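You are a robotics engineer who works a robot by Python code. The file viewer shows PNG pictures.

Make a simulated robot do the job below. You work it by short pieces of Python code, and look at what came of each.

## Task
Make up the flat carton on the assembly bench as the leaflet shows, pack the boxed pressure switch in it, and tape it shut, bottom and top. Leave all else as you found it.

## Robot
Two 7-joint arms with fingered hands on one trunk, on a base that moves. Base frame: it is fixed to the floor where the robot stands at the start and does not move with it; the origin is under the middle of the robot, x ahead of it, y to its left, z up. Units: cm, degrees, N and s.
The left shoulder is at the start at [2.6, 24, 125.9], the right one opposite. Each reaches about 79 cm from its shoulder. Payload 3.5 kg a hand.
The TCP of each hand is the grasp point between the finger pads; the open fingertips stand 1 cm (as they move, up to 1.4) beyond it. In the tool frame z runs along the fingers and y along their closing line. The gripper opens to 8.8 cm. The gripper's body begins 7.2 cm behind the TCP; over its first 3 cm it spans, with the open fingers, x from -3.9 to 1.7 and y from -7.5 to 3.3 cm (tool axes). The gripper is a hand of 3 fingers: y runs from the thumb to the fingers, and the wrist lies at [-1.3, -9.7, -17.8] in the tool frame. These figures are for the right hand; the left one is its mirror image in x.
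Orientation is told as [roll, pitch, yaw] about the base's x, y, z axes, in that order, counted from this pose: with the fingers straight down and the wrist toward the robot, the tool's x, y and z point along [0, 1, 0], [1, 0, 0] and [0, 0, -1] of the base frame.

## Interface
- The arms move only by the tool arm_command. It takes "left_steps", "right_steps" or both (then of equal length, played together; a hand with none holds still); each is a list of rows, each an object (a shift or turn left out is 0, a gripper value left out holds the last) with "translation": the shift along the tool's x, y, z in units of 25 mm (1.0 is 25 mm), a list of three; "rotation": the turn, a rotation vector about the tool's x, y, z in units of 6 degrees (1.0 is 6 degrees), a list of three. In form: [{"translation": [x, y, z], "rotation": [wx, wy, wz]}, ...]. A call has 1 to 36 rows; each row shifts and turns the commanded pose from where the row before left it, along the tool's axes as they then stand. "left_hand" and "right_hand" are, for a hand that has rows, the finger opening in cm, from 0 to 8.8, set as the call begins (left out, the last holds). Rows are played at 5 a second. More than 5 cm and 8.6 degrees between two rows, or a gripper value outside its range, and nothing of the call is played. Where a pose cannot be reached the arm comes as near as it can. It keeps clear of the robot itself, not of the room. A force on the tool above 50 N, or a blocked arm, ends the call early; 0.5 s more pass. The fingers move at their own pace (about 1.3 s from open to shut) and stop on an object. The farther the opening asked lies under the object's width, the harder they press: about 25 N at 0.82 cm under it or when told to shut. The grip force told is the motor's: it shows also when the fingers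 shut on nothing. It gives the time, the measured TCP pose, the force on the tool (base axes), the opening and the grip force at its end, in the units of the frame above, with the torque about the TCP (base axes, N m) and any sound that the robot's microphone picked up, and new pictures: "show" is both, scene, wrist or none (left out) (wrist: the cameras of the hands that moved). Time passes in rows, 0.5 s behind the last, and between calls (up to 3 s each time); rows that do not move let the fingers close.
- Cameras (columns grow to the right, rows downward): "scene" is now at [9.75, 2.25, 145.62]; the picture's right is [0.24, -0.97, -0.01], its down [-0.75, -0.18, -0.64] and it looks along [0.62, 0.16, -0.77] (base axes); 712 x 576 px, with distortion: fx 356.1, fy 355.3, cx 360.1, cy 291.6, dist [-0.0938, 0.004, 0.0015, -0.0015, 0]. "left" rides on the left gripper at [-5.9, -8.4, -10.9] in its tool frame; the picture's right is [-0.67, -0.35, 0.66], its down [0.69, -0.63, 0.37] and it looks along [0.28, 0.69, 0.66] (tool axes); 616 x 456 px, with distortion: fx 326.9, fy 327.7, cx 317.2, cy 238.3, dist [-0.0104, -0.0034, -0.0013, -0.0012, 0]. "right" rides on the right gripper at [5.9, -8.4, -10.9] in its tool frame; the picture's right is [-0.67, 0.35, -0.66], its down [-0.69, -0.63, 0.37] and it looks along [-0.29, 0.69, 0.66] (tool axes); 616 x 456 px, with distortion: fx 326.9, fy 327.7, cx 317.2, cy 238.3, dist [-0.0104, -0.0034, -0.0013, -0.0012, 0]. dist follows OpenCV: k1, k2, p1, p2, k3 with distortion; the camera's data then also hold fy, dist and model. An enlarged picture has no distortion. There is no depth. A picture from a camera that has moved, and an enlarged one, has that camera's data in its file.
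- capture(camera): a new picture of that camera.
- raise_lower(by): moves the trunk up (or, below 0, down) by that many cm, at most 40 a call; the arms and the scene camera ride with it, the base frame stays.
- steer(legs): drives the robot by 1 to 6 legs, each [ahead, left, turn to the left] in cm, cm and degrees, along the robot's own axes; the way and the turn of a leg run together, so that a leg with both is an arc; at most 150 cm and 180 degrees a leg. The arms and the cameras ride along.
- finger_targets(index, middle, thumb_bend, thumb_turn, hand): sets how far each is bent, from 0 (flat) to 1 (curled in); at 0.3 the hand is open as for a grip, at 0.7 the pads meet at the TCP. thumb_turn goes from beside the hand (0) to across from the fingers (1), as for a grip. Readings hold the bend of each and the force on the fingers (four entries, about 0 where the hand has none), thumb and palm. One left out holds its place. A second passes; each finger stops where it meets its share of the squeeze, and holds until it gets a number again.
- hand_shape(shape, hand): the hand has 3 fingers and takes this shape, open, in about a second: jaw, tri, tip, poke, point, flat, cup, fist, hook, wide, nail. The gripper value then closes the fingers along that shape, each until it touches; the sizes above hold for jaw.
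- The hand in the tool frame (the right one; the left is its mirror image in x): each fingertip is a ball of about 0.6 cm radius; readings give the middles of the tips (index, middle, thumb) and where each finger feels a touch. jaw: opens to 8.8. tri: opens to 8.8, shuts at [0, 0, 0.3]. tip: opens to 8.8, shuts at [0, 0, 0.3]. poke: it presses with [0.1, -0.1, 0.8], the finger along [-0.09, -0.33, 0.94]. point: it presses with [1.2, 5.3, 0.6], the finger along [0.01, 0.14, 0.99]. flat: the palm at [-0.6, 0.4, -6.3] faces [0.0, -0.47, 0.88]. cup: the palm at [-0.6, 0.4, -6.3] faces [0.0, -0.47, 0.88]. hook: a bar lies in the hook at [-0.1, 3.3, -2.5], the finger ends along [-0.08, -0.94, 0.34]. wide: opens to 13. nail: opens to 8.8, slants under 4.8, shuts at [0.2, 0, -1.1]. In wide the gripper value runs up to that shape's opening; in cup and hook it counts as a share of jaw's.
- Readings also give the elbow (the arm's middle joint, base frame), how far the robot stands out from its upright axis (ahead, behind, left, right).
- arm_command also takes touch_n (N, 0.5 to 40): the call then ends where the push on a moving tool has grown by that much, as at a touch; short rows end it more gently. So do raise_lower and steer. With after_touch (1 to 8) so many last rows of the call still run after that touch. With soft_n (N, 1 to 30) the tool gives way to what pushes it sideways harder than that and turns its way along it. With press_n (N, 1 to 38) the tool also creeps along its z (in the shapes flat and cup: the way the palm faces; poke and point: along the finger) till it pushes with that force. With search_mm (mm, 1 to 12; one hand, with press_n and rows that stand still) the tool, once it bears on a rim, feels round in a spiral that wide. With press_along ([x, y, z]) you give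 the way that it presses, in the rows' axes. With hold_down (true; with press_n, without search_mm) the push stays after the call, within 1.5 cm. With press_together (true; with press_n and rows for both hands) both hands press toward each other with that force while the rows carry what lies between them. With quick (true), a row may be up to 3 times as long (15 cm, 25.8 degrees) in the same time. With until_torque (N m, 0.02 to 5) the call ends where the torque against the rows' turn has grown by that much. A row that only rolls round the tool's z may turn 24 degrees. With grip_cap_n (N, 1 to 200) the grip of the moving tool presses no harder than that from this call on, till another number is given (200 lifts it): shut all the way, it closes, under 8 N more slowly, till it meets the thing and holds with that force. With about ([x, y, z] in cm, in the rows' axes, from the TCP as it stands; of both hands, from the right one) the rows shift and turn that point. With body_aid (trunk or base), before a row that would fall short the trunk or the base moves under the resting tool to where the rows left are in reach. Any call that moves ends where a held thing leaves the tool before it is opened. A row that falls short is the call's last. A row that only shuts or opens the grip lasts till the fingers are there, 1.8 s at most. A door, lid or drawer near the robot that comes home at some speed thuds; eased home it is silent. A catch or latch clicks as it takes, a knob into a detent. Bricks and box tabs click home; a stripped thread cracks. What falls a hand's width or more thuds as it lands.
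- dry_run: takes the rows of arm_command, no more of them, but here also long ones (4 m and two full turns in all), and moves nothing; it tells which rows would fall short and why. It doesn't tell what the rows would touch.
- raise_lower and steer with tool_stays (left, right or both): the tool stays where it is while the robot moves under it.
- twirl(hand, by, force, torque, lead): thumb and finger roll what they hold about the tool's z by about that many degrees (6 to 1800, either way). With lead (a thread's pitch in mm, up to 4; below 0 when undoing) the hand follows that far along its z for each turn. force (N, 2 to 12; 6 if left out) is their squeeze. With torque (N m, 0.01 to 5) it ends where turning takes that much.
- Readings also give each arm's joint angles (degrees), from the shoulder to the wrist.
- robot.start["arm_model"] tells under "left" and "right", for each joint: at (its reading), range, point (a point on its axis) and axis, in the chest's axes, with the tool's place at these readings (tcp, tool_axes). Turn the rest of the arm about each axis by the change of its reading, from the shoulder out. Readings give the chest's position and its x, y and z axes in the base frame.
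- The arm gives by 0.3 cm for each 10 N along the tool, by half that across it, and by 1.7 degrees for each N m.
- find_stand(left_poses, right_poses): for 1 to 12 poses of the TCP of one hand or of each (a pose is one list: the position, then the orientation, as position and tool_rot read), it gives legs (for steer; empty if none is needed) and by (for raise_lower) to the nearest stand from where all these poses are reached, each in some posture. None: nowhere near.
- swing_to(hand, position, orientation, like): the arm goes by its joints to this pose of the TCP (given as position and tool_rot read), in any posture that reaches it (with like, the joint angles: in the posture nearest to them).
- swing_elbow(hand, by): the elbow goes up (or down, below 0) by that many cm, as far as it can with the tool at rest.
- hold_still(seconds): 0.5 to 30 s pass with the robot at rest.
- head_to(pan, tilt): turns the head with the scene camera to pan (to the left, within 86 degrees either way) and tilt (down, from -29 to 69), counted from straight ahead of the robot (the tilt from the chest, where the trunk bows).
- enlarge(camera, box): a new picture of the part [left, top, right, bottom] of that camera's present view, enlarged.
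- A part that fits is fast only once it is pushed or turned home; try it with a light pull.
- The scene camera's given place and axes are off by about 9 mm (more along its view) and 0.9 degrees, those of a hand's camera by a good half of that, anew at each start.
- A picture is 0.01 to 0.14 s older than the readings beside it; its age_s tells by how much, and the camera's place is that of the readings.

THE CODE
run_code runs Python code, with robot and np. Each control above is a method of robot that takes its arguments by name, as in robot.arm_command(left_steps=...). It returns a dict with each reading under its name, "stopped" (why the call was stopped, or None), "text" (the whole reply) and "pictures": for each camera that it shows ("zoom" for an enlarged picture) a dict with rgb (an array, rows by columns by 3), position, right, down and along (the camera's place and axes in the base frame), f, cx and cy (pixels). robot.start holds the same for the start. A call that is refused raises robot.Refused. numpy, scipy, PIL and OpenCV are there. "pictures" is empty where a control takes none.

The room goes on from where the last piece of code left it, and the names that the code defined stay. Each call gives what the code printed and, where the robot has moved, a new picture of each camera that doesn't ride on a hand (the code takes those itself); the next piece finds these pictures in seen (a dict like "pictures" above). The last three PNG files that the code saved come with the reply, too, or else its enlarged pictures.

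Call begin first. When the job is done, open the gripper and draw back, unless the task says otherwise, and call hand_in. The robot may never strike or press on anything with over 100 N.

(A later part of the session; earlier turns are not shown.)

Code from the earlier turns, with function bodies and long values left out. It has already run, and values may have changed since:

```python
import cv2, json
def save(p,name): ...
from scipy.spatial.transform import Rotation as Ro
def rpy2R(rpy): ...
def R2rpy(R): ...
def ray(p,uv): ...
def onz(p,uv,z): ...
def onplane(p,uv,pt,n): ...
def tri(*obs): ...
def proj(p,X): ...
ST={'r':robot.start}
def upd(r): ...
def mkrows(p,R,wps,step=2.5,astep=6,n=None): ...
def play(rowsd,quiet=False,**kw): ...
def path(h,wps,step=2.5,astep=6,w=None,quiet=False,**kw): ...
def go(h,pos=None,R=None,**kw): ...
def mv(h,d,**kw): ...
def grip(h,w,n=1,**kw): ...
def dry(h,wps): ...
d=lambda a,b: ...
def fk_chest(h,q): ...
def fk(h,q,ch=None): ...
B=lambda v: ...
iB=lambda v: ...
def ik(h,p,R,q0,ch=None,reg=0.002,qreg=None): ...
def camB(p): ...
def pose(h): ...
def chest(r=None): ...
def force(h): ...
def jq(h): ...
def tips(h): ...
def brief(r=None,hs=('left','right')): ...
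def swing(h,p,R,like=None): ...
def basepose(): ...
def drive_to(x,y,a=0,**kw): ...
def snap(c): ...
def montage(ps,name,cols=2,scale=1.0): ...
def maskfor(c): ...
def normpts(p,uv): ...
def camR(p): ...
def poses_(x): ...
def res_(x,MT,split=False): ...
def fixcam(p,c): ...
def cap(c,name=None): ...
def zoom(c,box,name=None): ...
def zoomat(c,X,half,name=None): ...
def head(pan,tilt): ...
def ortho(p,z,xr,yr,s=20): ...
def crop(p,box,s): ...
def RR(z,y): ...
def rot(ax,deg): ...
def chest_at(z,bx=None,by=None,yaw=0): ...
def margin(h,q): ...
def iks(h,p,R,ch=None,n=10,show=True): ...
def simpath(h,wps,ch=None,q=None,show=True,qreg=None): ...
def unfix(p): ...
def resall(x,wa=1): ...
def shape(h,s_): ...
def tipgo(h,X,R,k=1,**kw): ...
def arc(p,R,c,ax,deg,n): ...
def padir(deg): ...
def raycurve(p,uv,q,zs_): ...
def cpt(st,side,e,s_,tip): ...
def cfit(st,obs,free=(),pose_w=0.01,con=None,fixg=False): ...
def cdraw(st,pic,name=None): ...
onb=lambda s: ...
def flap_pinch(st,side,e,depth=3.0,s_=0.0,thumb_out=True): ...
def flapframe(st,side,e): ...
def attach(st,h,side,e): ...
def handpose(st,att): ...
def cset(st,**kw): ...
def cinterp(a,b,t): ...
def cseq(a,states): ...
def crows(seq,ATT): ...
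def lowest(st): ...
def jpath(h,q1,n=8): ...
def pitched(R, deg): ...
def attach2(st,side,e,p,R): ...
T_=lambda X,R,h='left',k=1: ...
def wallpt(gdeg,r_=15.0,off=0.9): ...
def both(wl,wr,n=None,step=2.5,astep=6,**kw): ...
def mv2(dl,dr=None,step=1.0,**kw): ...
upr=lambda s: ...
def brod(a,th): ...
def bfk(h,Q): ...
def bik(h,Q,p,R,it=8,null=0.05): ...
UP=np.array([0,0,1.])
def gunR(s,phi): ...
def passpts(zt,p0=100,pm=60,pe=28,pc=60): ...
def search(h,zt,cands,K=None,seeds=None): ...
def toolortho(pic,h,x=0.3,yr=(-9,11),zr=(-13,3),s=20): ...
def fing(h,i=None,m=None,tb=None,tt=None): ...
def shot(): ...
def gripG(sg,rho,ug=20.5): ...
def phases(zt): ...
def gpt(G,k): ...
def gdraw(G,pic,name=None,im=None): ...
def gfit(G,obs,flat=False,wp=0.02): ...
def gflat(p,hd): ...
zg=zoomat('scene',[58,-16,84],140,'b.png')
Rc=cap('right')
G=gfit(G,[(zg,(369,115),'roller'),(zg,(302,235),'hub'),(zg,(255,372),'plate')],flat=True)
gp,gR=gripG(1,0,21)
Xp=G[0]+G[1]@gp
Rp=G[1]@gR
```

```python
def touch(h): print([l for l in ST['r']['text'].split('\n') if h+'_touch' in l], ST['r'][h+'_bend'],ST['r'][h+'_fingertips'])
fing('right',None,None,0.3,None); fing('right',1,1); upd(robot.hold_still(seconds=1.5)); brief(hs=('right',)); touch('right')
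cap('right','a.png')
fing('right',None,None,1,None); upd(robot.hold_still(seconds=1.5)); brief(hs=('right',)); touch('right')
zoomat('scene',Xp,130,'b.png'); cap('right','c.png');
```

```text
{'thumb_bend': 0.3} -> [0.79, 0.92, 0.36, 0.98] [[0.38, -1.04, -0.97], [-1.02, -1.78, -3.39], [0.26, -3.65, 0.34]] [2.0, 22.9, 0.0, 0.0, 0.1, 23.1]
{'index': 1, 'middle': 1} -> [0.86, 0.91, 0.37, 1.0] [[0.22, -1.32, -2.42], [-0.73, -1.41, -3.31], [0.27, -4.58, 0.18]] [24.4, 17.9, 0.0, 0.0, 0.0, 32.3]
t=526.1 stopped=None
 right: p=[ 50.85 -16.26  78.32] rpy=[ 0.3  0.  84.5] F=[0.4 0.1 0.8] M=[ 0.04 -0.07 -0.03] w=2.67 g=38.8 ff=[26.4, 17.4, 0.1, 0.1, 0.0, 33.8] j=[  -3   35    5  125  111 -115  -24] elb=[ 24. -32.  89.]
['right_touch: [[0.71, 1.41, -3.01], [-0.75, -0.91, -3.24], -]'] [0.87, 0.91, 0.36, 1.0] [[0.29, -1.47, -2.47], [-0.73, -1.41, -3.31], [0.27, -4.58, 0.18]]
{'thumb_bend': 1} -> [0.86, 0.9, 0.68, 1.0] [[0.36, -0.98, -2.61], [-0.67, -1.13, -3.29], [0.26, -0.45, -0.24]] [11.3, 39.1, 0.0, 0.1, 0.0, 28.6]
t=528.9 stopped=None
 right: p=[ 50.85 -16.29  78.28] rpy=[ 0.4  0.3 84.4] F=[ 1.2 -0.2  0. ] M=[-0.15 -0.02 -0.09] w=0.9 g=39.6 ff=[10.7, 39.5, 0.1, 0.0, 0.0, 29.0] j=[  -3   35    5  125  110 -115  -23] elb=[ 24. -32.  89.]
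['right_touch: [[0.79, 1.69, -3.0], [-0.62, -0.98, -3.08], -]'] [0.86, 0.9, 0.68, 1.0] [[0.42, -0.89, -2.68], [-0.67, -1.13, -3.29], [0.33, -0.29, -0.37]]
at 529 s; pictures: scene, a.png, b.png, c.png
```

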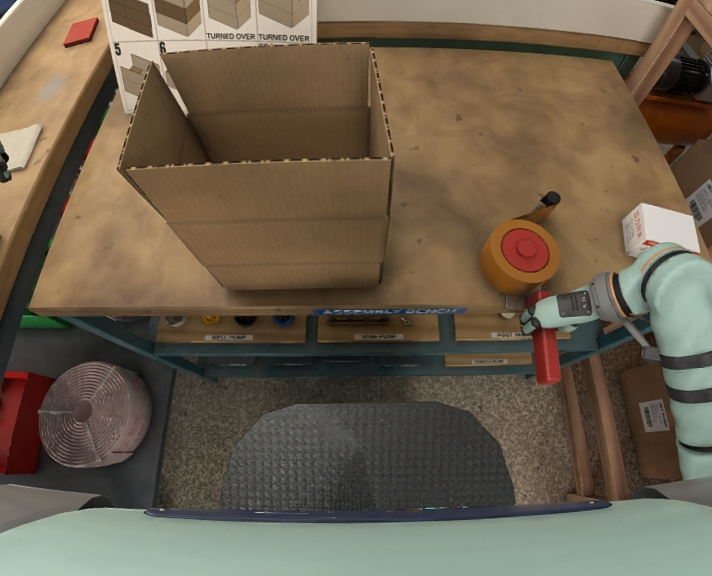

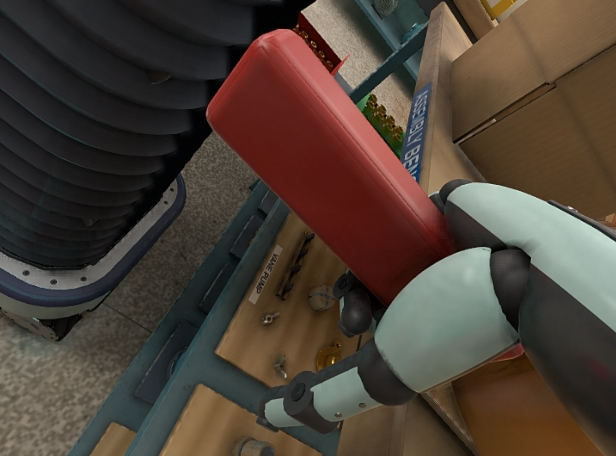

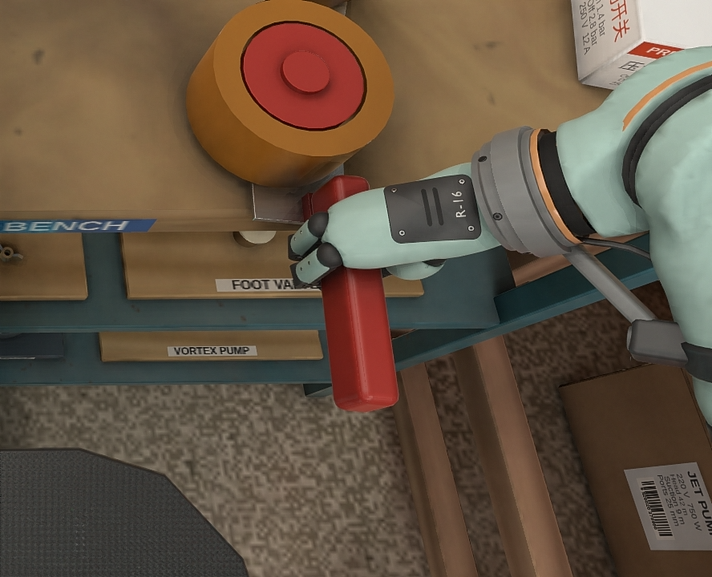

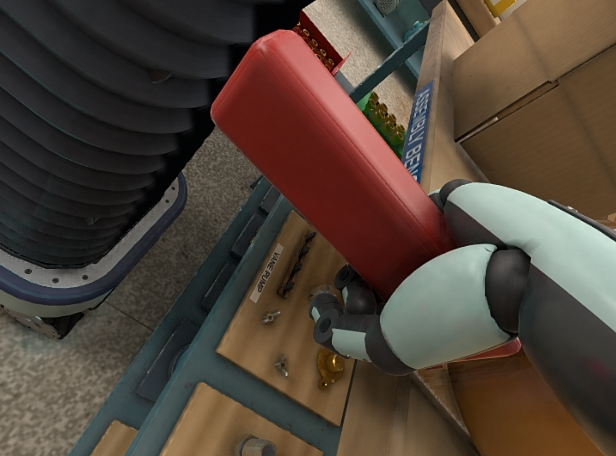

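```python
def gattach(G,h='right'): p,R=pose(h); return (R.T@(G[0]-p),R.T@G[1])
def gnow(GA,h='right'): p,R=pose(h); return (p+R@GA[0],R@GA[1])
GA=gattach(G)
r=mv('right',[0,0,4],step=0.4); upd(robot.hold_still(seconds=3)); brief(hs=('right',)); touch('right')
zg=zoomat('scene',[58,-16,87],150); gdraw(gnow(GA),zg,'b.png'); Rc=cap('right'); gdraw(gnow(GA),Rc,'c.png');
```

```text
t=531.1 stopped=None
 right: p=[ 50.75 -16.36  82.27] rpy=[ 0.3  0.2 84.5] F=[-0.7  0.1 -4.6] M=[-0.1   0.39 -0.01] w=0.89 g=38.4 ff=[8.5, 40.1, 0.1, 0.1, 0.0, 28.4] j=[  -1   42    6  129  117 -113  -17] elb=[ 25. -35.  91.]
t=534.1 stopped=None
 right: p=[ 50.75 -16.36  82.25] rpy=[ 0.2  0.1 84.5] F=[-0.3 -0.1 -4.6] M=[-0.1   0.4   0.03] w=0.89 g=38.4 ff=[8.5, 40.0, 0.0, 0.1, 0.0, 28.3] j=[  -1   42    6  129  117 -113  -17] elb=[ 25. -35.  91.]
['right_touch: [[0.73, 1.63, -2.98], [-0.59, -0.87, -3.0], -]'] [0.86, 0.9, 0.68, 1.0] [[0.42, -0.89, -2.68], [-0.65, -1.07, -3.15], [0.34, -0.18, -0.33]]
at 534 s; pictures: scene, b.png, c.png
```

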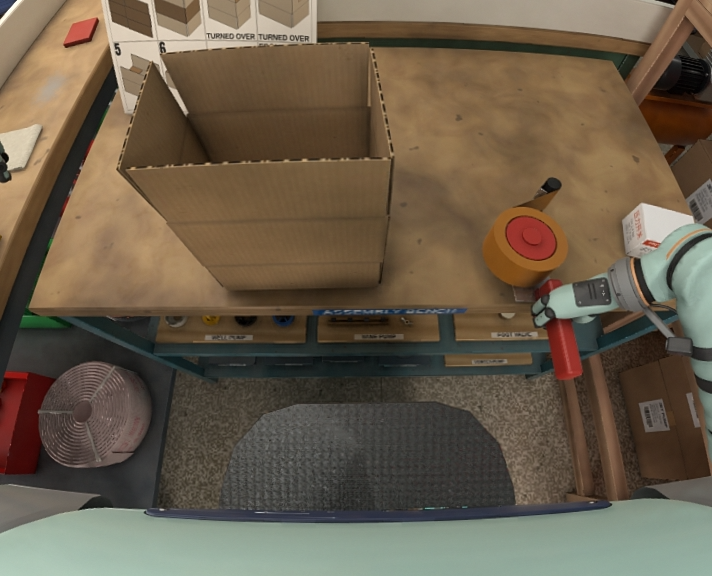

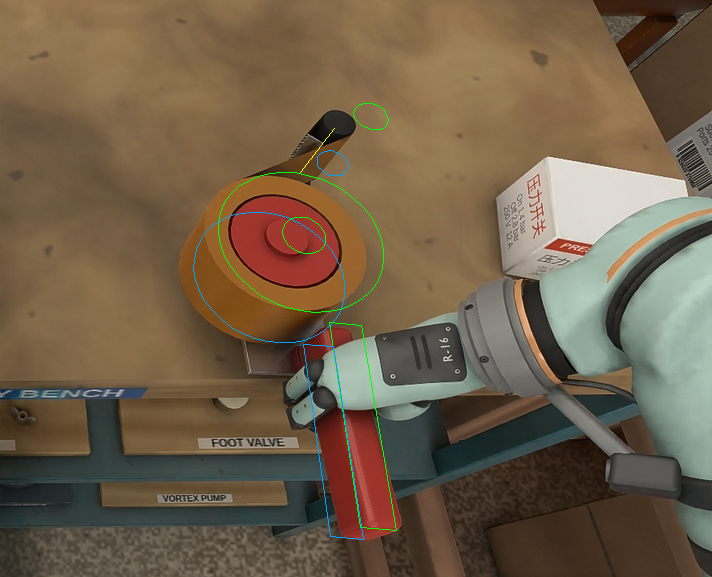

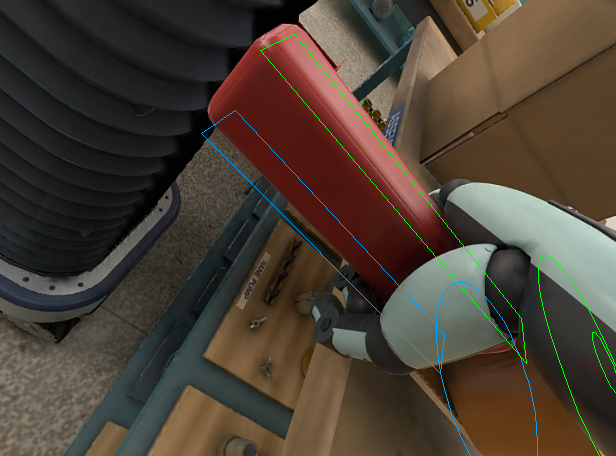

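```python
G=gfit(gnow(GA),[(zg,(338,123),'roller'),(zg,(287,236),'hub'),(zg,(245,372),'plate'),(Rc,(277,34),'hend')],wp=0.03); GA=gattach(G)
def g2h(G,GA): R=G[1]@GA[1].T; return G[0]-R@GA[0],R
def gpose(p,hd,phi): return (np.array(p,float),gunR(padir(hd),phi))
def ginterp(G0,G1,n):
    rv=Ro.from_matrix(G1[1]@G0[1].T).as_rotvec(); return [(G0[0]+(G1[0]-G0[0])*i/n,Ro.from_rotvec(rv*i/n).as_matrix()@G0[1]) for i in range(1,n+1)]
def gseq(G0,L):
    out=[]
    for G1,n in L: out+=ginterp(G0,G1,n); G0=G1
    return out
def gmove(seq,**kw): return path('right',[(*g2h(g,GA),1) for g in seq],**kw)
def gdry(seq,sim=4):
    simpath('right',[g2h(g,GA) for g in seq[sim-1::sim]])
    t=robot.dry_run(right_steps=mkrows(*pose('right'),[(*g2h(g,GA),1) for g in seq[:36]]))['text']; print(t[:400].split('\n')[0]); return 'every row' in t
G1=(G[0]+[6,2,5],G[1]); GT=gpose([76,-14,88],160,75)
seq=gseq(G,[(G1,4),(GT,20)]); ok=gdry(seq)
print([float(round(min(gpt(g,k)[2] for k in ('roller','rollerb','plate',[11.5,10.6,-2.5],[0.7,10.6,-2.5])),1)) for g in seq])
if ok:
    r=gmove(seq); touch('right')
    zg=zoomat('scene',[72,-12,98],190); gdraw(gnow(GA),zg,'b.png'); Rc=cap('right'); gdraw(gnow(GA),Rc,'c.png')
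```

```text
gun [ 71.43 -19.53  86.03] [[0.033, 0.994, 0.105], [-0.999, 0.03, 0.024], [0.02, -0.106, 0.994]] res [0.06 0.06 0.13 0.12] d [ 0.25  1.99 -1.    5.91  1.19  3.47]
   [ 56.75 -14.36  87.25] [  16.   51.   -2.  124.  121. -109.   -9.] err 0.0 m 20 elb [ 34. -37.  94.]
   [57.67 -8.37 91.64] [ 19.  48.  -3. 124. 122. -95.   4.] err 0.0 m 20 elb [ 35. -36.  94.]
   [60.51 -4.5  96.9 ] [ 22.  44.  -2. 123. 119. -81.  16.] err 0.0 m 21 elb [ 37. -34.  93.]
   [ 64.77  -3.27 102.08] [ 23.  41.  -0. 121. 112. -66.  29.] err 0.0 m 23 elb [ 38. -33.  92.]
   [ 69.68  -4.76 106.2 ] [ 24.  38.   2. 119. 101. -53.  45.] err 0.0 m 25 elb [ 38. -32.  91.]
   [ 74.4   -8.61 108.51] [ 24.  35.   5. 117.  84. -44.  67.] err 0.0 m 27 elb [ 38. -30.  90.]
every row is in reach
[84.7, 85.9, 87.2, 88.4, 88.3, 88.2, 88.1, 88.1, 88.0, 88.0, 87.9, 87.9, 87.9, 87.9, 87.9, 87.9, 87.9, 88.0, 88.0, 88.0, 88.0, 88.0, 88.0, 88.0]
t=539.3 stopped=None
 right: p=[ 74.55  -8.8  108.56] rpy=[ 88.1 -11.3 -14.1] F=[-0.5 -0.7 -3.8] M=[ 0.23  0.14 -0.02] w=0.88 g=38.9 ff=[11.1, 37.4, 0.0, 0.1, 0.0, 28.0] j=[ 26  19  15 117  86 -61  65] elb=[ 39. -23.  87.]
['right_touch: [[0.7, 1.74, -3.01], [-0.54, -0.96, -2.95], -]'] [0.86, 0.9, 0.68, 1.0] [[0.42, -0.89, -2.68], [-0.73, -1.04, -3.32], [0.34, -0.18, -0.33]]
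at 539 s; pictures: scene, b.png, c.png
```

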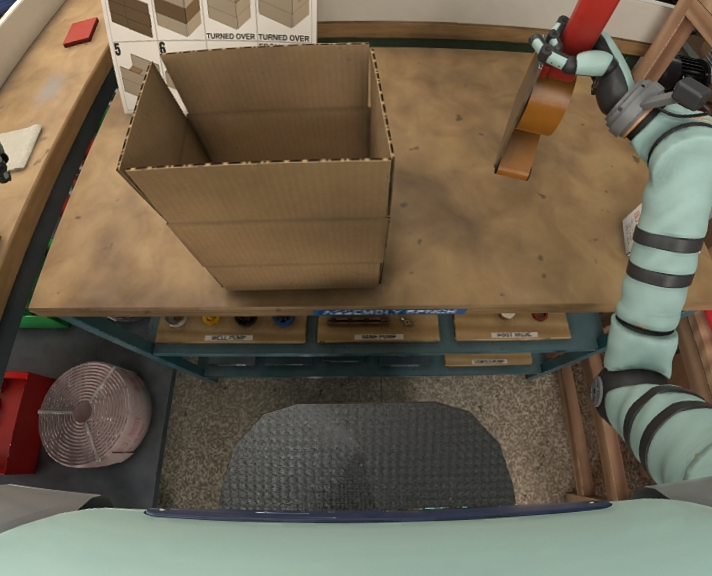

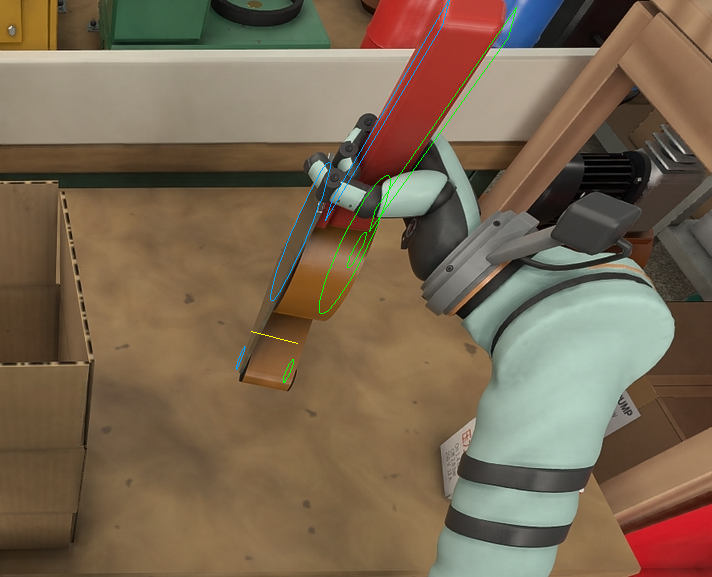

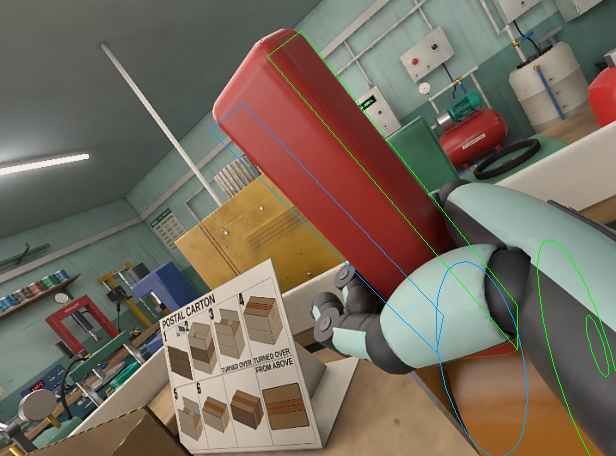

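```python
G=gnow(GA); s_=padir(160); rc=gpt(G,[6.14,10.6,0]); print(rc)
Rl=RR(-s_*np.cos(np.radians(35))-UP*np.sin(np.radians(35)),-s_*0.5+UP)
Rl=rot([0,0,1],-15)@Rl
Xl=rc+s_*8.5
wps=[([56,40,118],rpy2R([0,-20,-40])),([60,10,116],Rl),([64,-6,108],Rl),(Xl,Rl)]
simpath('left',wps); r=dry('left',wps)
if 'every row' in r['text']:
    r=path('left',wps,w=0.3); Lc=cap('left'); gdraw(G,Lc,'a.png')
    S=head(-20,45); gdraw(G,S,'b.png')
```

```text
[ 79.19 -15.17  99.82]
   [ 56.  40. 118.] [ 15.  77.  48. 129. 140. -99.  39.] err 0.0 m 15 elb [ 32.  63. 109.]
   [ 60.  10. 116.] [-62. 147.  90. 144.  27. -74. 132.] err 2.97 m 0 elb [ 47.  51. 127.]
   [ 64.  -6. 108.] [-66. 147.  85. 139.  10. -55. 132.] err 16.91 m 0 elb [ 47.  51. 126.]
   [ 71.2  -12.26  99.82] [-66. 147.  77. 132.  -3. -45. 137.] err 26.21 m 0 elb [ 47.  51. 126.]
11 left hand would fall short: row 4, 5, 6, 7, 8, 9, 10, 11 (row 4: joint 4 at its end (1 is at the shoulder); short by 4.3 cm and 5.0 degrees; another posture of the arm reaches the last pose; with body_aid the robot looks for a place from which the rows are in reach)
left fingertips at the last pose, as now bent (base frame): [[73.7, 1.1, 101.8], [74.2, 2.4, 101.9], [70.9, 2.8, 97.6]]
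at 539 s; pictures: scene
```

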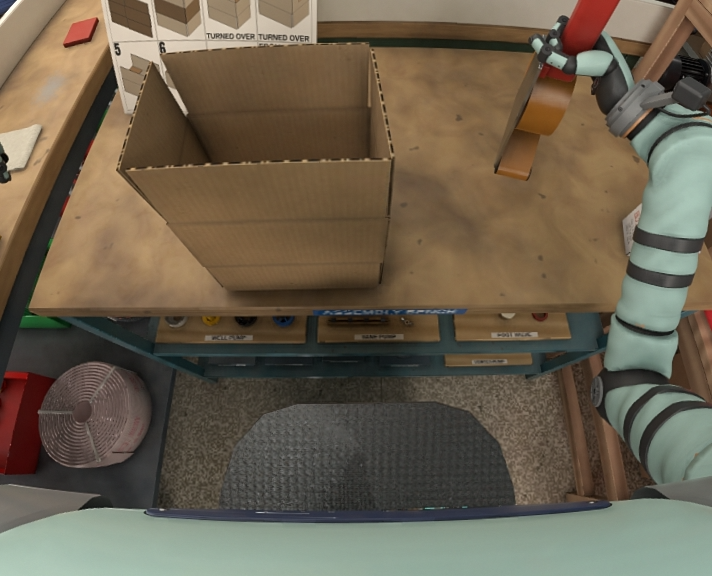

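```python
r=upd(robot.raise_lower(by=16)); brief()
G=gnow(GA); rc=gpt(G,[6.14,10.6,0]); print(rc)
Rl=rpy2R([0,-30,-40]); Xl=rc+s_*8.5
wps=[([68,38,118],rpy2R([0,-10,-40])),([72,12,118],Rl),(Xl,Rl)]
simpath('left',wps); r=dry('left',wps)
if 'every row' in r['text']:
    r=path('left',wps,w=0.3); Lc=cap('left'); gdraw(G,Lc,'a.png')
    S=head(-20,42); gdraw(G,S,'b.png')
```

```text
t=541.8 stopped=None
 left: p=[ 56.05  45.93 124.18] rpy=[ -0.3  -0.5 -40.5] F=[0.5 0.2 0.2] M=[-0.04  0.02  0.  ] w=3.87 g=0.0 ff=[0.0, 0.0, 0.0, 0.1, 0.1, 0.0] j=[ -8  92  31 119 134 -84  14] elb=[ 24.  64. 132.]
 right: p=[ 74.62  -8.73 124.52] rpy=[ 87.  -11.2 -13.9] F=[ 0.6  0.2 -4.8] M=[0.23 0.14 0.  ] w=0.88 g=38.2 ff=[11.5, 37.1, 0.0, 0.0, 0.0, 28.1] j=[ 24  44  -9 107  90 -29  60] elb=[ 36. -34. 111.]
[ 79.2  -15.26 115.87]
   [ 68.  38. 118.] [ 30.  67.  -8. 111. 106. -81.  19.] err 0.0 m 33 elb [ 36.  60. 122.]
   [ 72.  12. 118.] [ 43.  28. -26. 114.  56. -76.  39.] err 0.0 m 30 elb [ 46.  43. 112.]
   [ 71.21 -12.35 115.87] [ 56.  -8. -38.  81.  25. -70.  47.] err 0.0 m 15 elb [ 47.  23. 114.]
10 every row is in reach
left fingertips at the last pose, as now bent (base frame): [[74.3, 0.6, 116.5], [74.9, 1.8, 116.6], [70.4, 3.2, 114.0]]
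t=548.9 stopped=None
 left: p=[ 71.52 -12.34 115.51] rpy=[  0.1 -29.6 -40.1] F=[-0.9 -0.6  0.4] M=[ 0.01 -0.02  0.02] w=0.24 g=0.2 ff=[0.0, 0.6, 0.1, 0.0, 0.0, 0.0] j=[ 67   2 -52  82  32 -67  64] elb=[ 51.  27. 119.]
at 550 s; pictures: scene, a.png, b.png
```

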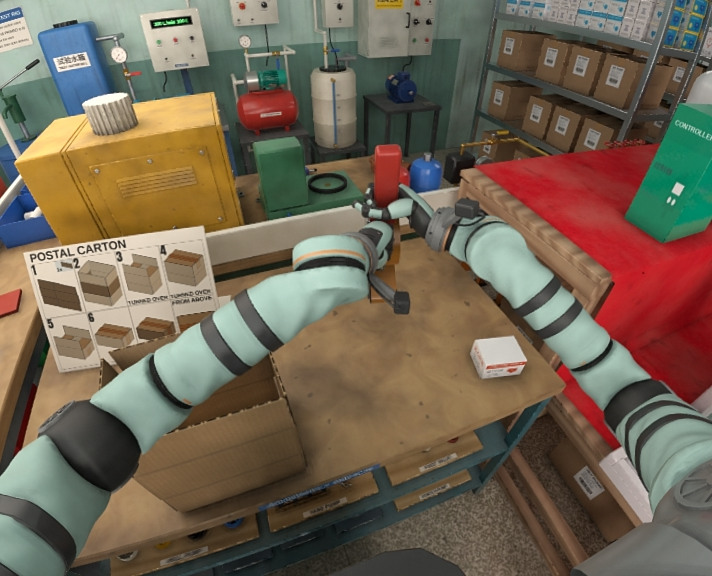

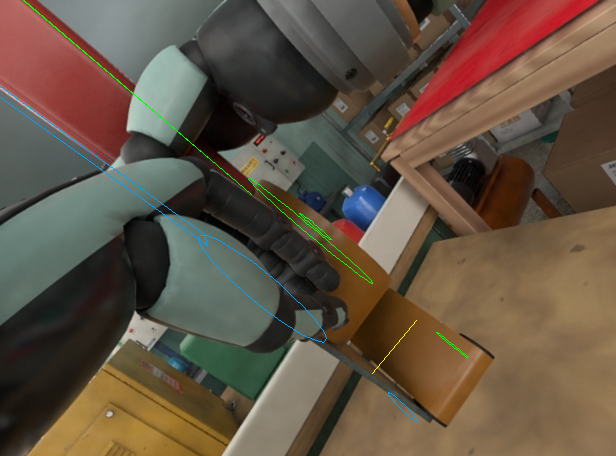

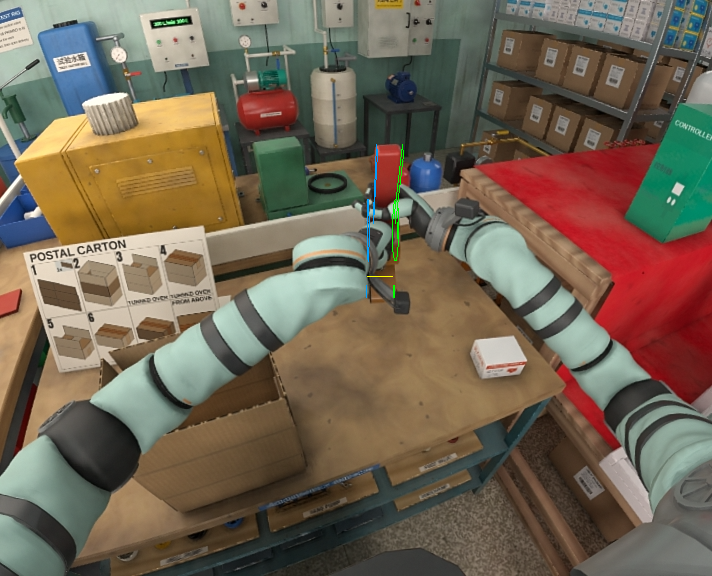

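```python
w_=G[1][:,2]
def redmask(p):
    a=np.array(p['rgb']).astype(float); return (a[...,0]>1.7*a[...,1])&(a[...,0]>1.6*a[...,2])&(a[...,0]>50)
def hend(p):
    m=redmask(p).astype(np.uint8); n,lab,st,ce=cv2.connectedComponentsWithStats(m); k=lab[140,310] if lab[140,310] else 1+st[1:,4].argmax()
    yy,xx=np.nonzero(lab==k); d=xx*0.66+yy*0.75; sel=d<d.min()+40; return np.array([xx[sel].mean(),yy[sel].mean()])
def rec(tag):
    upd(robot.hold_still(seconds=1)); M=iB(ST['r']['right_moment']); F=force('right')
    print(tag,'Mw %.2f'%(M@w_),'Fs %.1f'%(F@s_),'Fl',force('left').round(1),'hend',hend(cap('right')).round(1),ST['r']['right_finger forces'])
mv('left',s_*1.0,quiet=True); rec('free')
p0=pose('left')[0]
for d_ in (1.0,1.4,1.8,2.2,2.6,3.0,3.5):
    go('left',p0-s_*d_,None,step=0.3,quiet=True); rec(d_)
    if np.linalg.norm(force('left'))>12: break
go('left',p0+s_*1.0,None,step=0.6,quiet=True); rec('back')
Lc=cap('left','a.png')
```

```text
free Mw -0.20 Fs 0.1 Fl [ 0.1  0.4 -0.3] hend [263.1  72.6] [11.7, 36.8, 0.0, 0.1, 0.0, 28.5]
1.0 Mw -0.15 Fs -1.1 Fl [-0.5 -0.1  0.4] hend [262.2  73.6] [11.5, 36.3, 0.0, 0.0, 0.1, 28.0]
1.4 Mw -0.06 Fs -1.8 Fl [-1.5  1.5 -0.1] hend [260.1  75.2] [11.1, 34.9, 0.0, 0.0, 0.0, 27.7]
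1.8 Mw 0.00 Fs -4.5 Fl [-5.2  1.5 -1. ] hend [258.   79.1] [9.5, 33.1, 0.1, 0.0, 0.0, 26.4]
2.2 Mw 0.05 Fs -6.5 Fl [-6.3  3.  -2.5] hend [255.3  83.4] [9.2, 31.6, 0.0, 0.0, 0.0, 25.9]
2.6 Mw 0.17 Fs -7.8 Fl [-7.6  4.3 -2.7] hend [252.7  88. ] [9.0, 31.2, 0.0, 0.0, 0.1, 26.2]
3.0 Mw 0.22 Fs -12.1 Fl [-11.1   5.   -4.1] hend [250.9  92.7] [8.8, 36.6, 0.1, 0.1, 0.1, 26.0]
back Mw -0.22 Fs -0.8 Fl [-0.1  0.2 -0.5] hend [257.7  80.3] [10.8, 34.4, 0.0, 0.1, 0.1, 26.3]
at 566 s; pictures: scene, a.png
```

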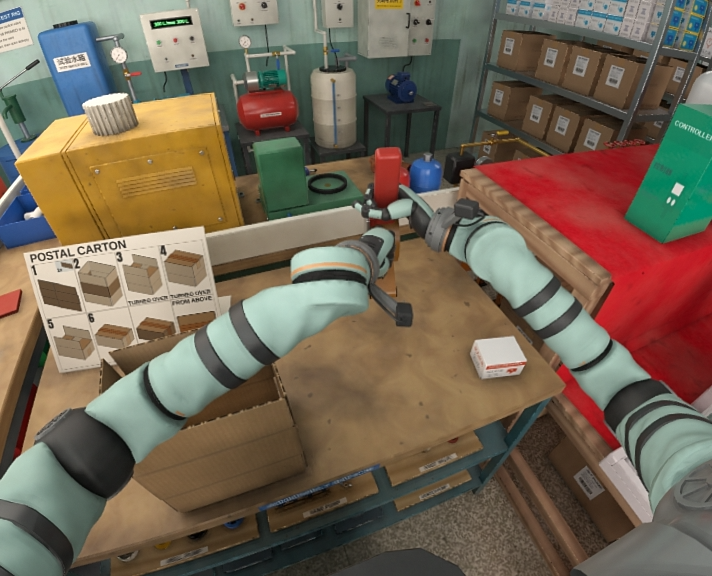

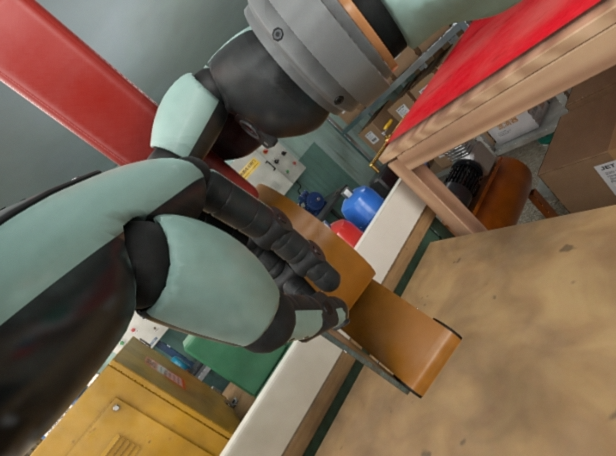

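```python
p0=p0+[0,0,-3.8]; go('left',p0+s_*1.0,None,step=0.8,quiet=True); rec('free')
for d_ in (1.5,2.2,2.9,3.6,4.2,4.8,5.4):
    go('left',p0-s_*d_,None,step=0.35,quiet=True); rec(d_)
    if np.linalg.norm(force('left'))>11 or iB(ST['r']['right_moment'])@w_>0.65: break
Lc=cap('left','a.png'); cap('right','b.png')
go('left',p0+s_*1.0,None,step=0.6,quiet=True); rec('back')
```

```text
free Mw -0.22 Fs -0.4 Fl [ 0.6 -0.2  0.7] hend [257.6  80.3] [10.8, 34.3, 0.0, 0.0, 0.0, 26.5]
1.5 Mw -0.13 Fs -0.6 Fl [-1.9  1.5  0.1] hend [256.3  82.4] [10.1, 33.6, 0.1, 0.0, 0.1, 25.7]
2.2 Mw 0.08 Fs -3.8 Fl [-3.4  0.5 -0.5] hend [253.9  86. ] [9.1, 32.5, 0.0, 0.1, 0.0, 24.9]
2.9 Mw 0.32 Fs -5.9 Fl [-5.6  2.1 -0.7] hend [251.   93.9] [2.5, 39.2, 0.0, 0.0, 0.1, 30.5]
3.6 Mw 0.41 Fs -8.1 Fl [-7.6  4.   0.4] hend [248.  104.5] [0.0, 43.5, 0.0, 0.0, 0.0, 30.3]
4.2 Mw 0.40 Fs -6.9 Fl [-6.5  1.7 -3.4] hend [247.9 113. ] [0.1, 45.3, 0.1, 0.0, 0.1, 26.2]
4.8 Mw 0.56 Fs -8.2 Fl [-7.2  3.7 -3.3] hend [247.6 116.2] [0.0, 47.5, 0.0, 0.1, 0.4, 25.8]
5.4 Mw 0.91 Fs -11.3 Fl [-10.5   3.5  -4.6] hend [248.2 127.9] [0.1, 60.3, 0.0, 0.1, 2.8, 24.9]
back Mw -0.23 Fs 0.0 Fl [ 0.3 -0.4 -0.4] hend [259.   92.4] [46.2, 27.1, 0.0, 0.0, 0.0, 32.1]
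at 587 s; pictures: scene, a.png, b.png
```

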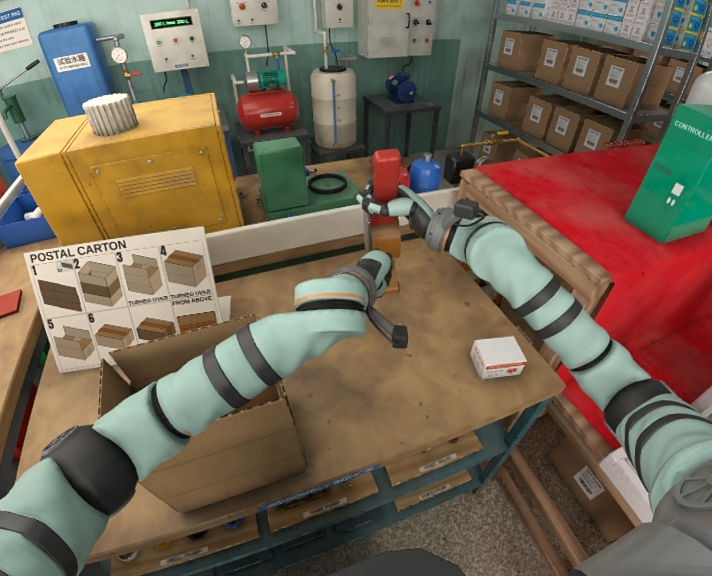

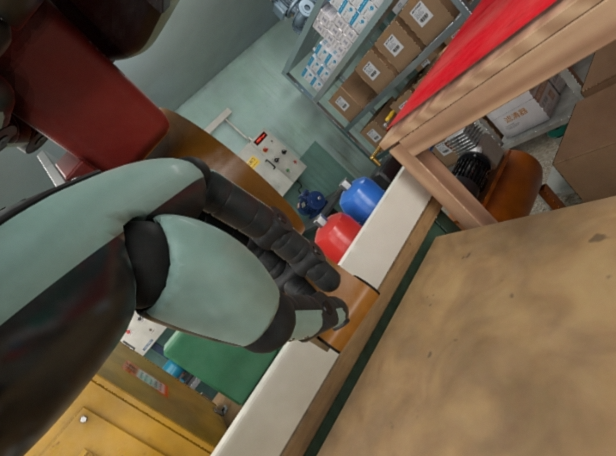

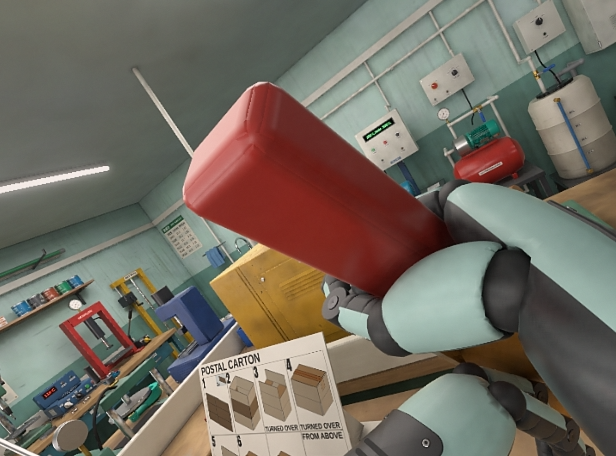

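```python
fing('right',None,None,0.4,None); fing('right',None,None,0.4,0.68); fing('right',None,None,1.0,None); upd(robot.hold_still(seconds=1.5)); touch('right'); rec('thumb')
cap('right','a.png'); fing('right',1,1); upd(robot.hold_still(seconds=1.0)); touch('right'); rec('re')
```

```text
{'thumb_bend': 0.4} -> [0.83, 0.88, 0.34, 1.0] [[0.54, 0.19, -2.61], [-0.54, -0.8, -3.13], [-0.03, -3.99, 0.16]] [13.6, 17.8, 0.1, 0.1, 0.0, 20.7]
{'thumb_bend': 0.4, 'thumb_turn': 0.68} -> [0.82, 0.88, 0.33, 0.83] [[0.62, 0.3, -2.57], [-0.52, -0.78, -3.06], [2.56, -4.14, -0.04]] [14.3, 18.9, 0.0, 0.0, 0.0, 21.2]
{'thumb_bend': 1.0} -> [0.81, 0.87, 0.93, 0.81] [[0.55, 0.46, -2.54], [-0.49, -0.57, -2.96], [2.4, 1.69, -1.27]] [21.9, 15.4, 0.0, 0.1, 22.1, 31.6]
['right_touch: [[0.91, 2.0, -6.32], [-0.76, -0.04, -2.81], [1.96, 0.06, -2.66]]'] [0.81, 0.87, 0.91, 0.79] [[0.59, 0.64, -2.49], [-0.5, -0.47, -2.93], [2.32, 1.8, -1.64]]
thumb Mw -0.24 Fs 0.5 Fl [ 0.2 -0.1  0.6] hend [271.8  84.1] [21.3, 18.3, 0.0, 0.0, 17.4, 31.6]
{'index': 1, 'middle': 1} -> [0.83, 0.9, 0.89, 0.77] [[0.54, 0.09, -2.48], [-0.71, -0.89, -3.36], [2.5, 1.73, -1.71]] [20.9, 21.2, 0.0, 0.0, 19.9, 31.0]
['right_touch: [[0.85, 2.06, -6.33], [-0.82, -0.12, -2.93], [2.2, -0.1, -2.87]]'] [0.83, 0.9, 0.89, 0.77] [[0.54, 0.09, -2.48], [-0.71, -0.89, -3.36], [2.5, 1.73, -1.71]]
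re Mw -0.19 Fs -0.4 Fl [-0.6 -0.7  0.3] hend [274.5  79.1] [20.9, 21.4, 0.0, 0.0, 19.9, 31.1]
at 596 s; pictures: scene, a.png
```

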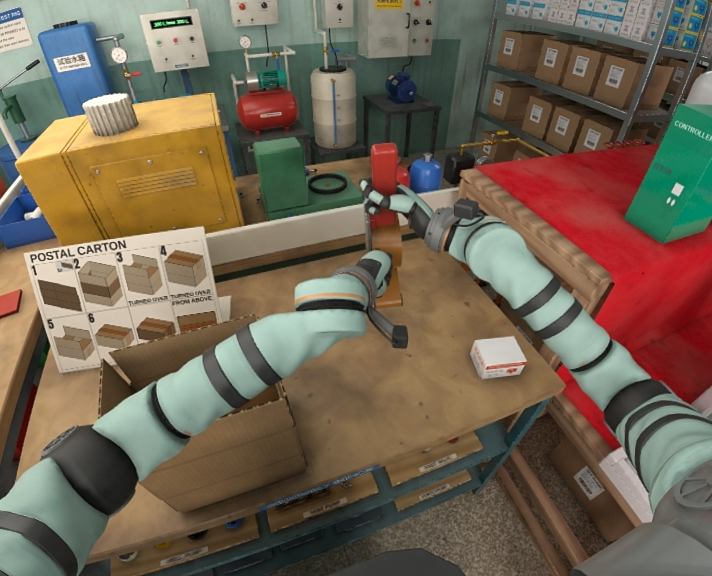

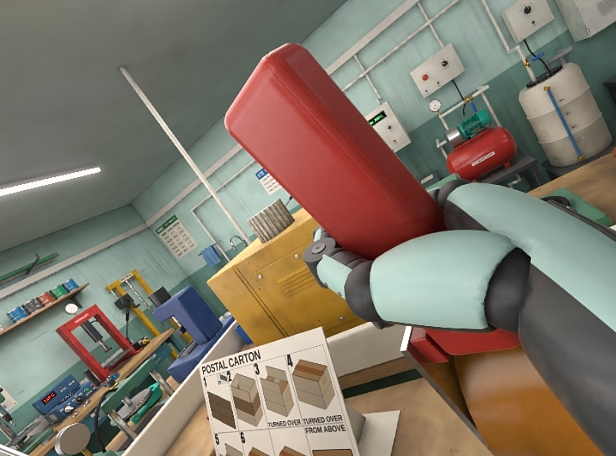

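```python
p0=p0+[0,0,-0.8]; go('left',p0+s_*1.5,None,step=0.8,quiet=True); rec('free')
for d_ in (0,0.6,1.2,1.8,2.4,3.0,3.6):
    go('left',p0-s_*d_,None,step=0.35,quiet=True); rec(d_)
    if np.linalg.norm(force('left'))>12 or iB(ST['r']['right_moment'])@w_>0.7: break
go('left',p0+s_*2.0,None,step=0.6,quiet=True); rec('back'); touch('right')
```

```text
free Mw -0.22 Fs 0.1 Fl [ 0.5 -0.1  0.1] hend [274.2  79.5] [21.0, 21.4, 0.2, 0.0, 19.9, 31.1]
0 Mw -0.19 Fs -0.2 Fl [-0.5 -0.4  1.3] hend [274.4  79.2] [21.0, 21.4, 0.0, 0.0, 19.9, 31.0]
0.6 Mw -0.05 Fs -1.8 Fl [-2.3  0.3 -1.4] hend [273.6  79.7] [19.4, 21.9, 0.1, 0.1, 20.1, 31.3]
1.2 Mw 0.17 Fs -3.5 Fl [-3.4  1.9 -2.3] hend [271.1  82.2] [18.2, 22.0, 0.0, 0.0, 20.7, 32.8]
1.8 Mw 0.46 Fs -7.3 Fl [-5.8  3.5  0.1] hend [268.4  85.8] [16.3, 24.1, 0.0, 0.0, 21.6, 33.2]
2.4 Mw 0.72 Fs -9.1 Fl [-7.5  4.6 -2.8] hend [266.1  89. ] [16.0, 28.1, 0.0, 0.0, 22.5, 32.0]
back Mw -0.18 Fs 0.4 Fl [0.8 0.3 0.5] hend [273.8  79.8] [21.0, 25.0, 0.0, 0.1, 18.0, 30.3]
['right_touch: [[0.9, 1.99, -6.28], [-0.78, -0.21, -2.9], [2.14, -0.06, -2.9]]'] [0.83, 0.9, 0.88, 0.78] [[0.54, 0.09, -2.48], [-0.69, -0.86, -3.28], [2.53, 1.63, -1.66]]
at 611 s; pictures: scene
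```

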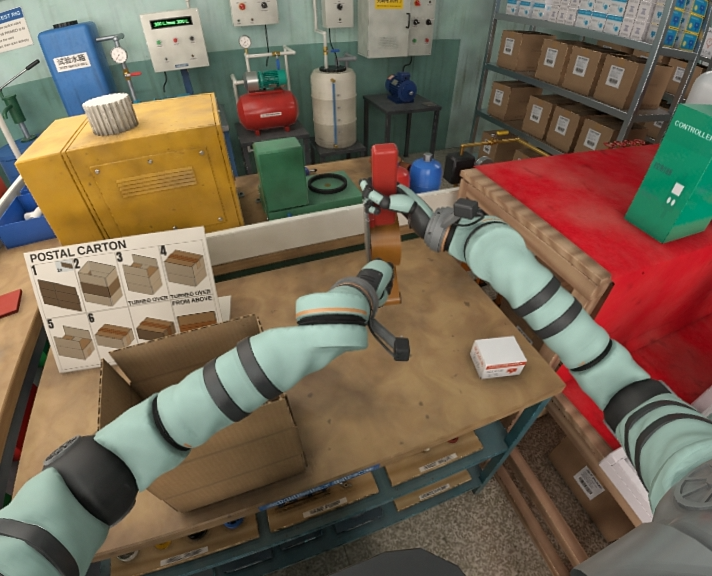

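```python
r=path('left',[([64,-2,117],None),([62,8,118],rpy2R([0,-5,-45]))],quiet=True)
G=gnow(GA); G1=gflat([76,-23],177); G1=(G1[0]+[0,0,16],G1[1])
seq=gseq(G,[(G1,20)]); ok=gdry(seq)
if ok: r=gmove(seq)
S=head(-25,55)
zg=zoomat('scene',gpt(gnow(GA),[4,12,0]),130); gdraw(gnow(GA),zg,'a.png'); zl=zoomat('left',gpt(gnow(GA),[4,12,0]),170); gdraw(gnow(GA),zl,'b.png');
```

```text
[ 69.57  -5.53 120.48] [ 22.  42.  -8. 108. 108. -46.  33.] err 0.0 m 36 elb [ 36. -34. 110.]
   [ 64.39  -4.9  114.48] [ 20.  45. -10. 110. 117. -61.  16.] err 0.0 m 34 elb [ 35. -35. 111.]
   [ 59.81  -7.22 107.44] [ 17.  49. -13. 111. 120. -73.   1.] err 0.0 m 33 elb [ 33. -36. 111.]
   [ 56.65 -12.4  100.42] [ 13.  53. -16. 111. 117. -83. -15.] err 0.0 m 33 elb [ 31. -38. 112.]
   [ 55.46 -19.84  94.48] [  9.  56. -17. 109. 107. -90. -32.] err 0.0 m 35 elb [ 29. -39. 113.]
every row is in reach
t=618.1 stopped=None
 right: p=[ 55.4  -19.69  94.55] rpy=[-1.7  6.3 83. ] F=[ 0.3 -0.5 -3. ] M=[-0.09  0.36 -0.01] w=1.32 g=49.1 ff=[22.0, 30.3, 0.0, 0.1, 18.6, 27.9] j=[  9  57 -18 110 107 -89 -32] elb=[ 29. -38. 114.]
at 619 s; pictures: scene, a.png, b.png
```

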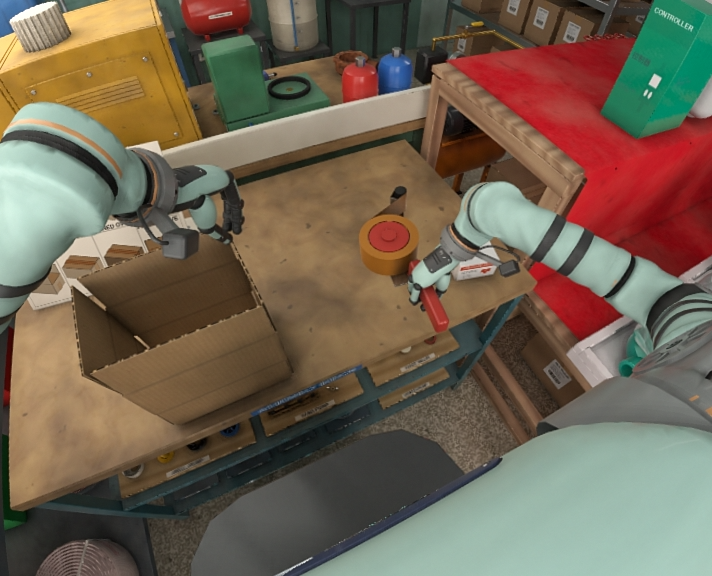

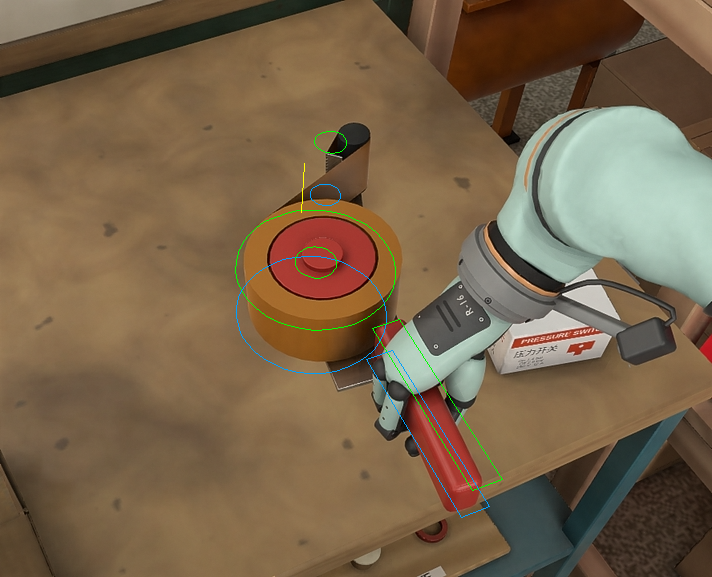

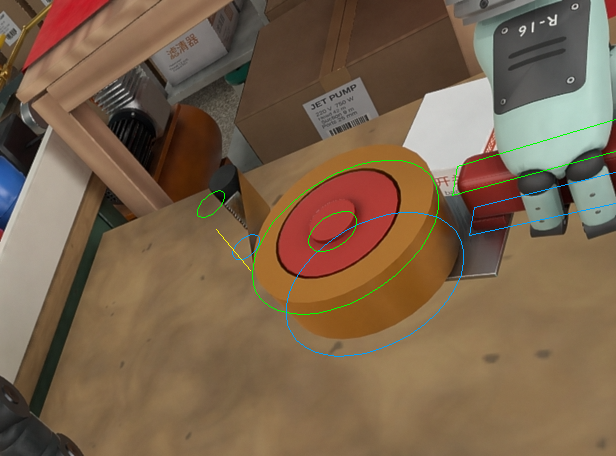

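```python
G=gfit(gnow(GA),[(zg,(354,133),'roller'),(zg,(323,252),'hub'),(zg,(339,389),'plate'),(zl,(223,177),'roller'),(zl,(332,219),'hub'),(zl,(497,275),'plate')],wp=0.005); GA=gattach(G); print(GA)
montage([gdraw(G,zg),gdraw(G,zl)],'a.png')
GD=gflat([72.0,-22],177)
r=gmove(gseq(G,[((GD[0]+[0,0,2],GD[1]),10)]))
r=mv('right',[0,0,-2.6],step=0.2,touch_n=3); upd(robot.hold_still(seconds=1)); brief(hs=('right',)); print(gnow(GA)[0])
```

```text
gun [ 75.15 -24.8   99.75] [[0.169, 0.985, -0.04], [-0.986, 0.169, 0.011], [0.018, 0.037, 0.999]] res [0.24 0.08 0.27 0.28 0.27 0.07] d [-0.72 -1.91  0.51 -1.89  0.99 -6.53]
(array([-20.4 ,  -3.2 ,  -4.16]), array([[-0.05,  1.  , -0.04],
       [ 1.  ,  0.05, -0.07],
       [-0.07, -0.05, -1.  ]]))
t=621.6 stopped=None
 right: p=[ 52.03 -19.15  79.63] rpy=[-2.3  3.9 89.8] F=[ 0.3  0.  -3.8] M=[-0.11  0.39 -0.01] w=1.32 g=49.0 ff=[22.2, 30.7, 0.0, 0.0, 18.2, 27.2] j=[  2  42 -22  90  97 -80 -62] elb=[ 26. -34. 107.]
t=623.7 stopped=stopped in row 8 (right hand): the force on the tool changed by as much as was asked; the commanded pose now lies on the row's line, as far along as the tool got
 right: p=[ 52.   -19.25  78.33] rpy=[-2.5  3.7 90.1] F=[-1.2  0.7 -3.9] M=[-0.07  0.37  0.01] w=1.32 g=49.4 ff=[22.3, 31.0, 0.0, 0.1, 18.1, 28.0] j=[  2  41 -22  87  96 -79 -65] elb=[ 26. -33. 106.]
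  > stopped in row 8 (right hand): the force on the tool changed by as much as was asked; the commanded pose now lies on the row's line, as far along as the tool got
t=624.7 stopped=None
 right: p=[ 52.   -19.23  78.34] rpy=[-2.5  3.8 90. ] F=[-1.2 -0.1 -4. ] M=[-0.05  0.38  0.01] w=1.32 g=49.9 ff=[22.4, 31.0, 0.0, 0.1, 18.2, 28.0] j=[  2  41 -22  87  96 -79 -64] elb=[ 26. -33. 106.]
[ 72.2  -22.1   83.59]
at 625 s; pictures: scene, a.png
```

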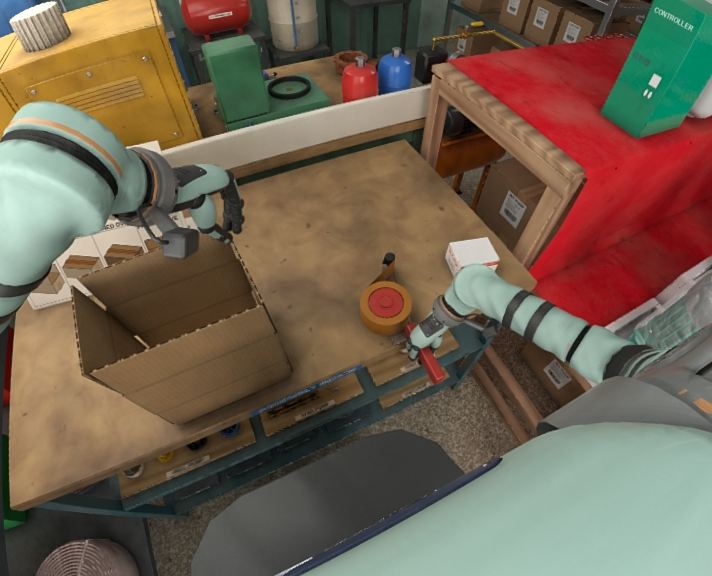

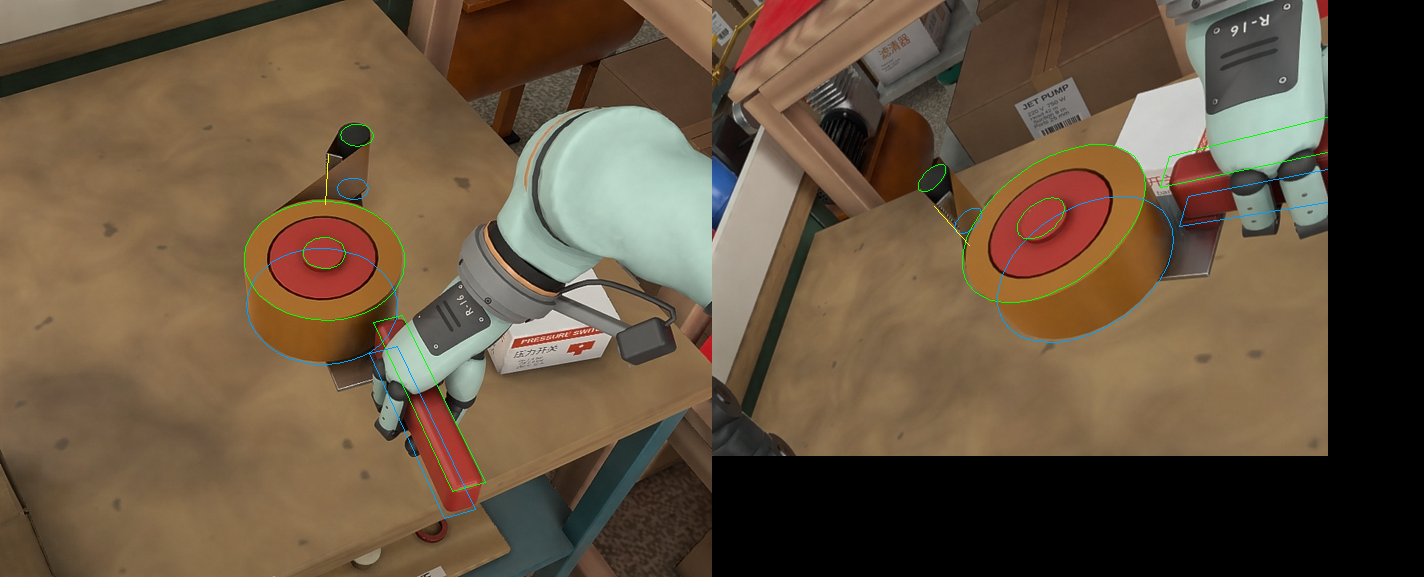

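```python
mv('right',[-0.6,0,0],step=0.3,quiet=True)
for k in range(6):
    mv('right',[0,0,-0.25],step=0.25,quiet=True); upd(robot.hold_still(seconds=0.8)); print(gnow(GA)[0],force('right'),iB(ST['r']['right_moment']))
    if force('right')[2]>-1.0: break
```

```text
[ 71.55 -22.08  83.69] [-1.11  1.04  0.4 ] [0.05 0.24 0.  ]
at 627 s; pictures: scene
```

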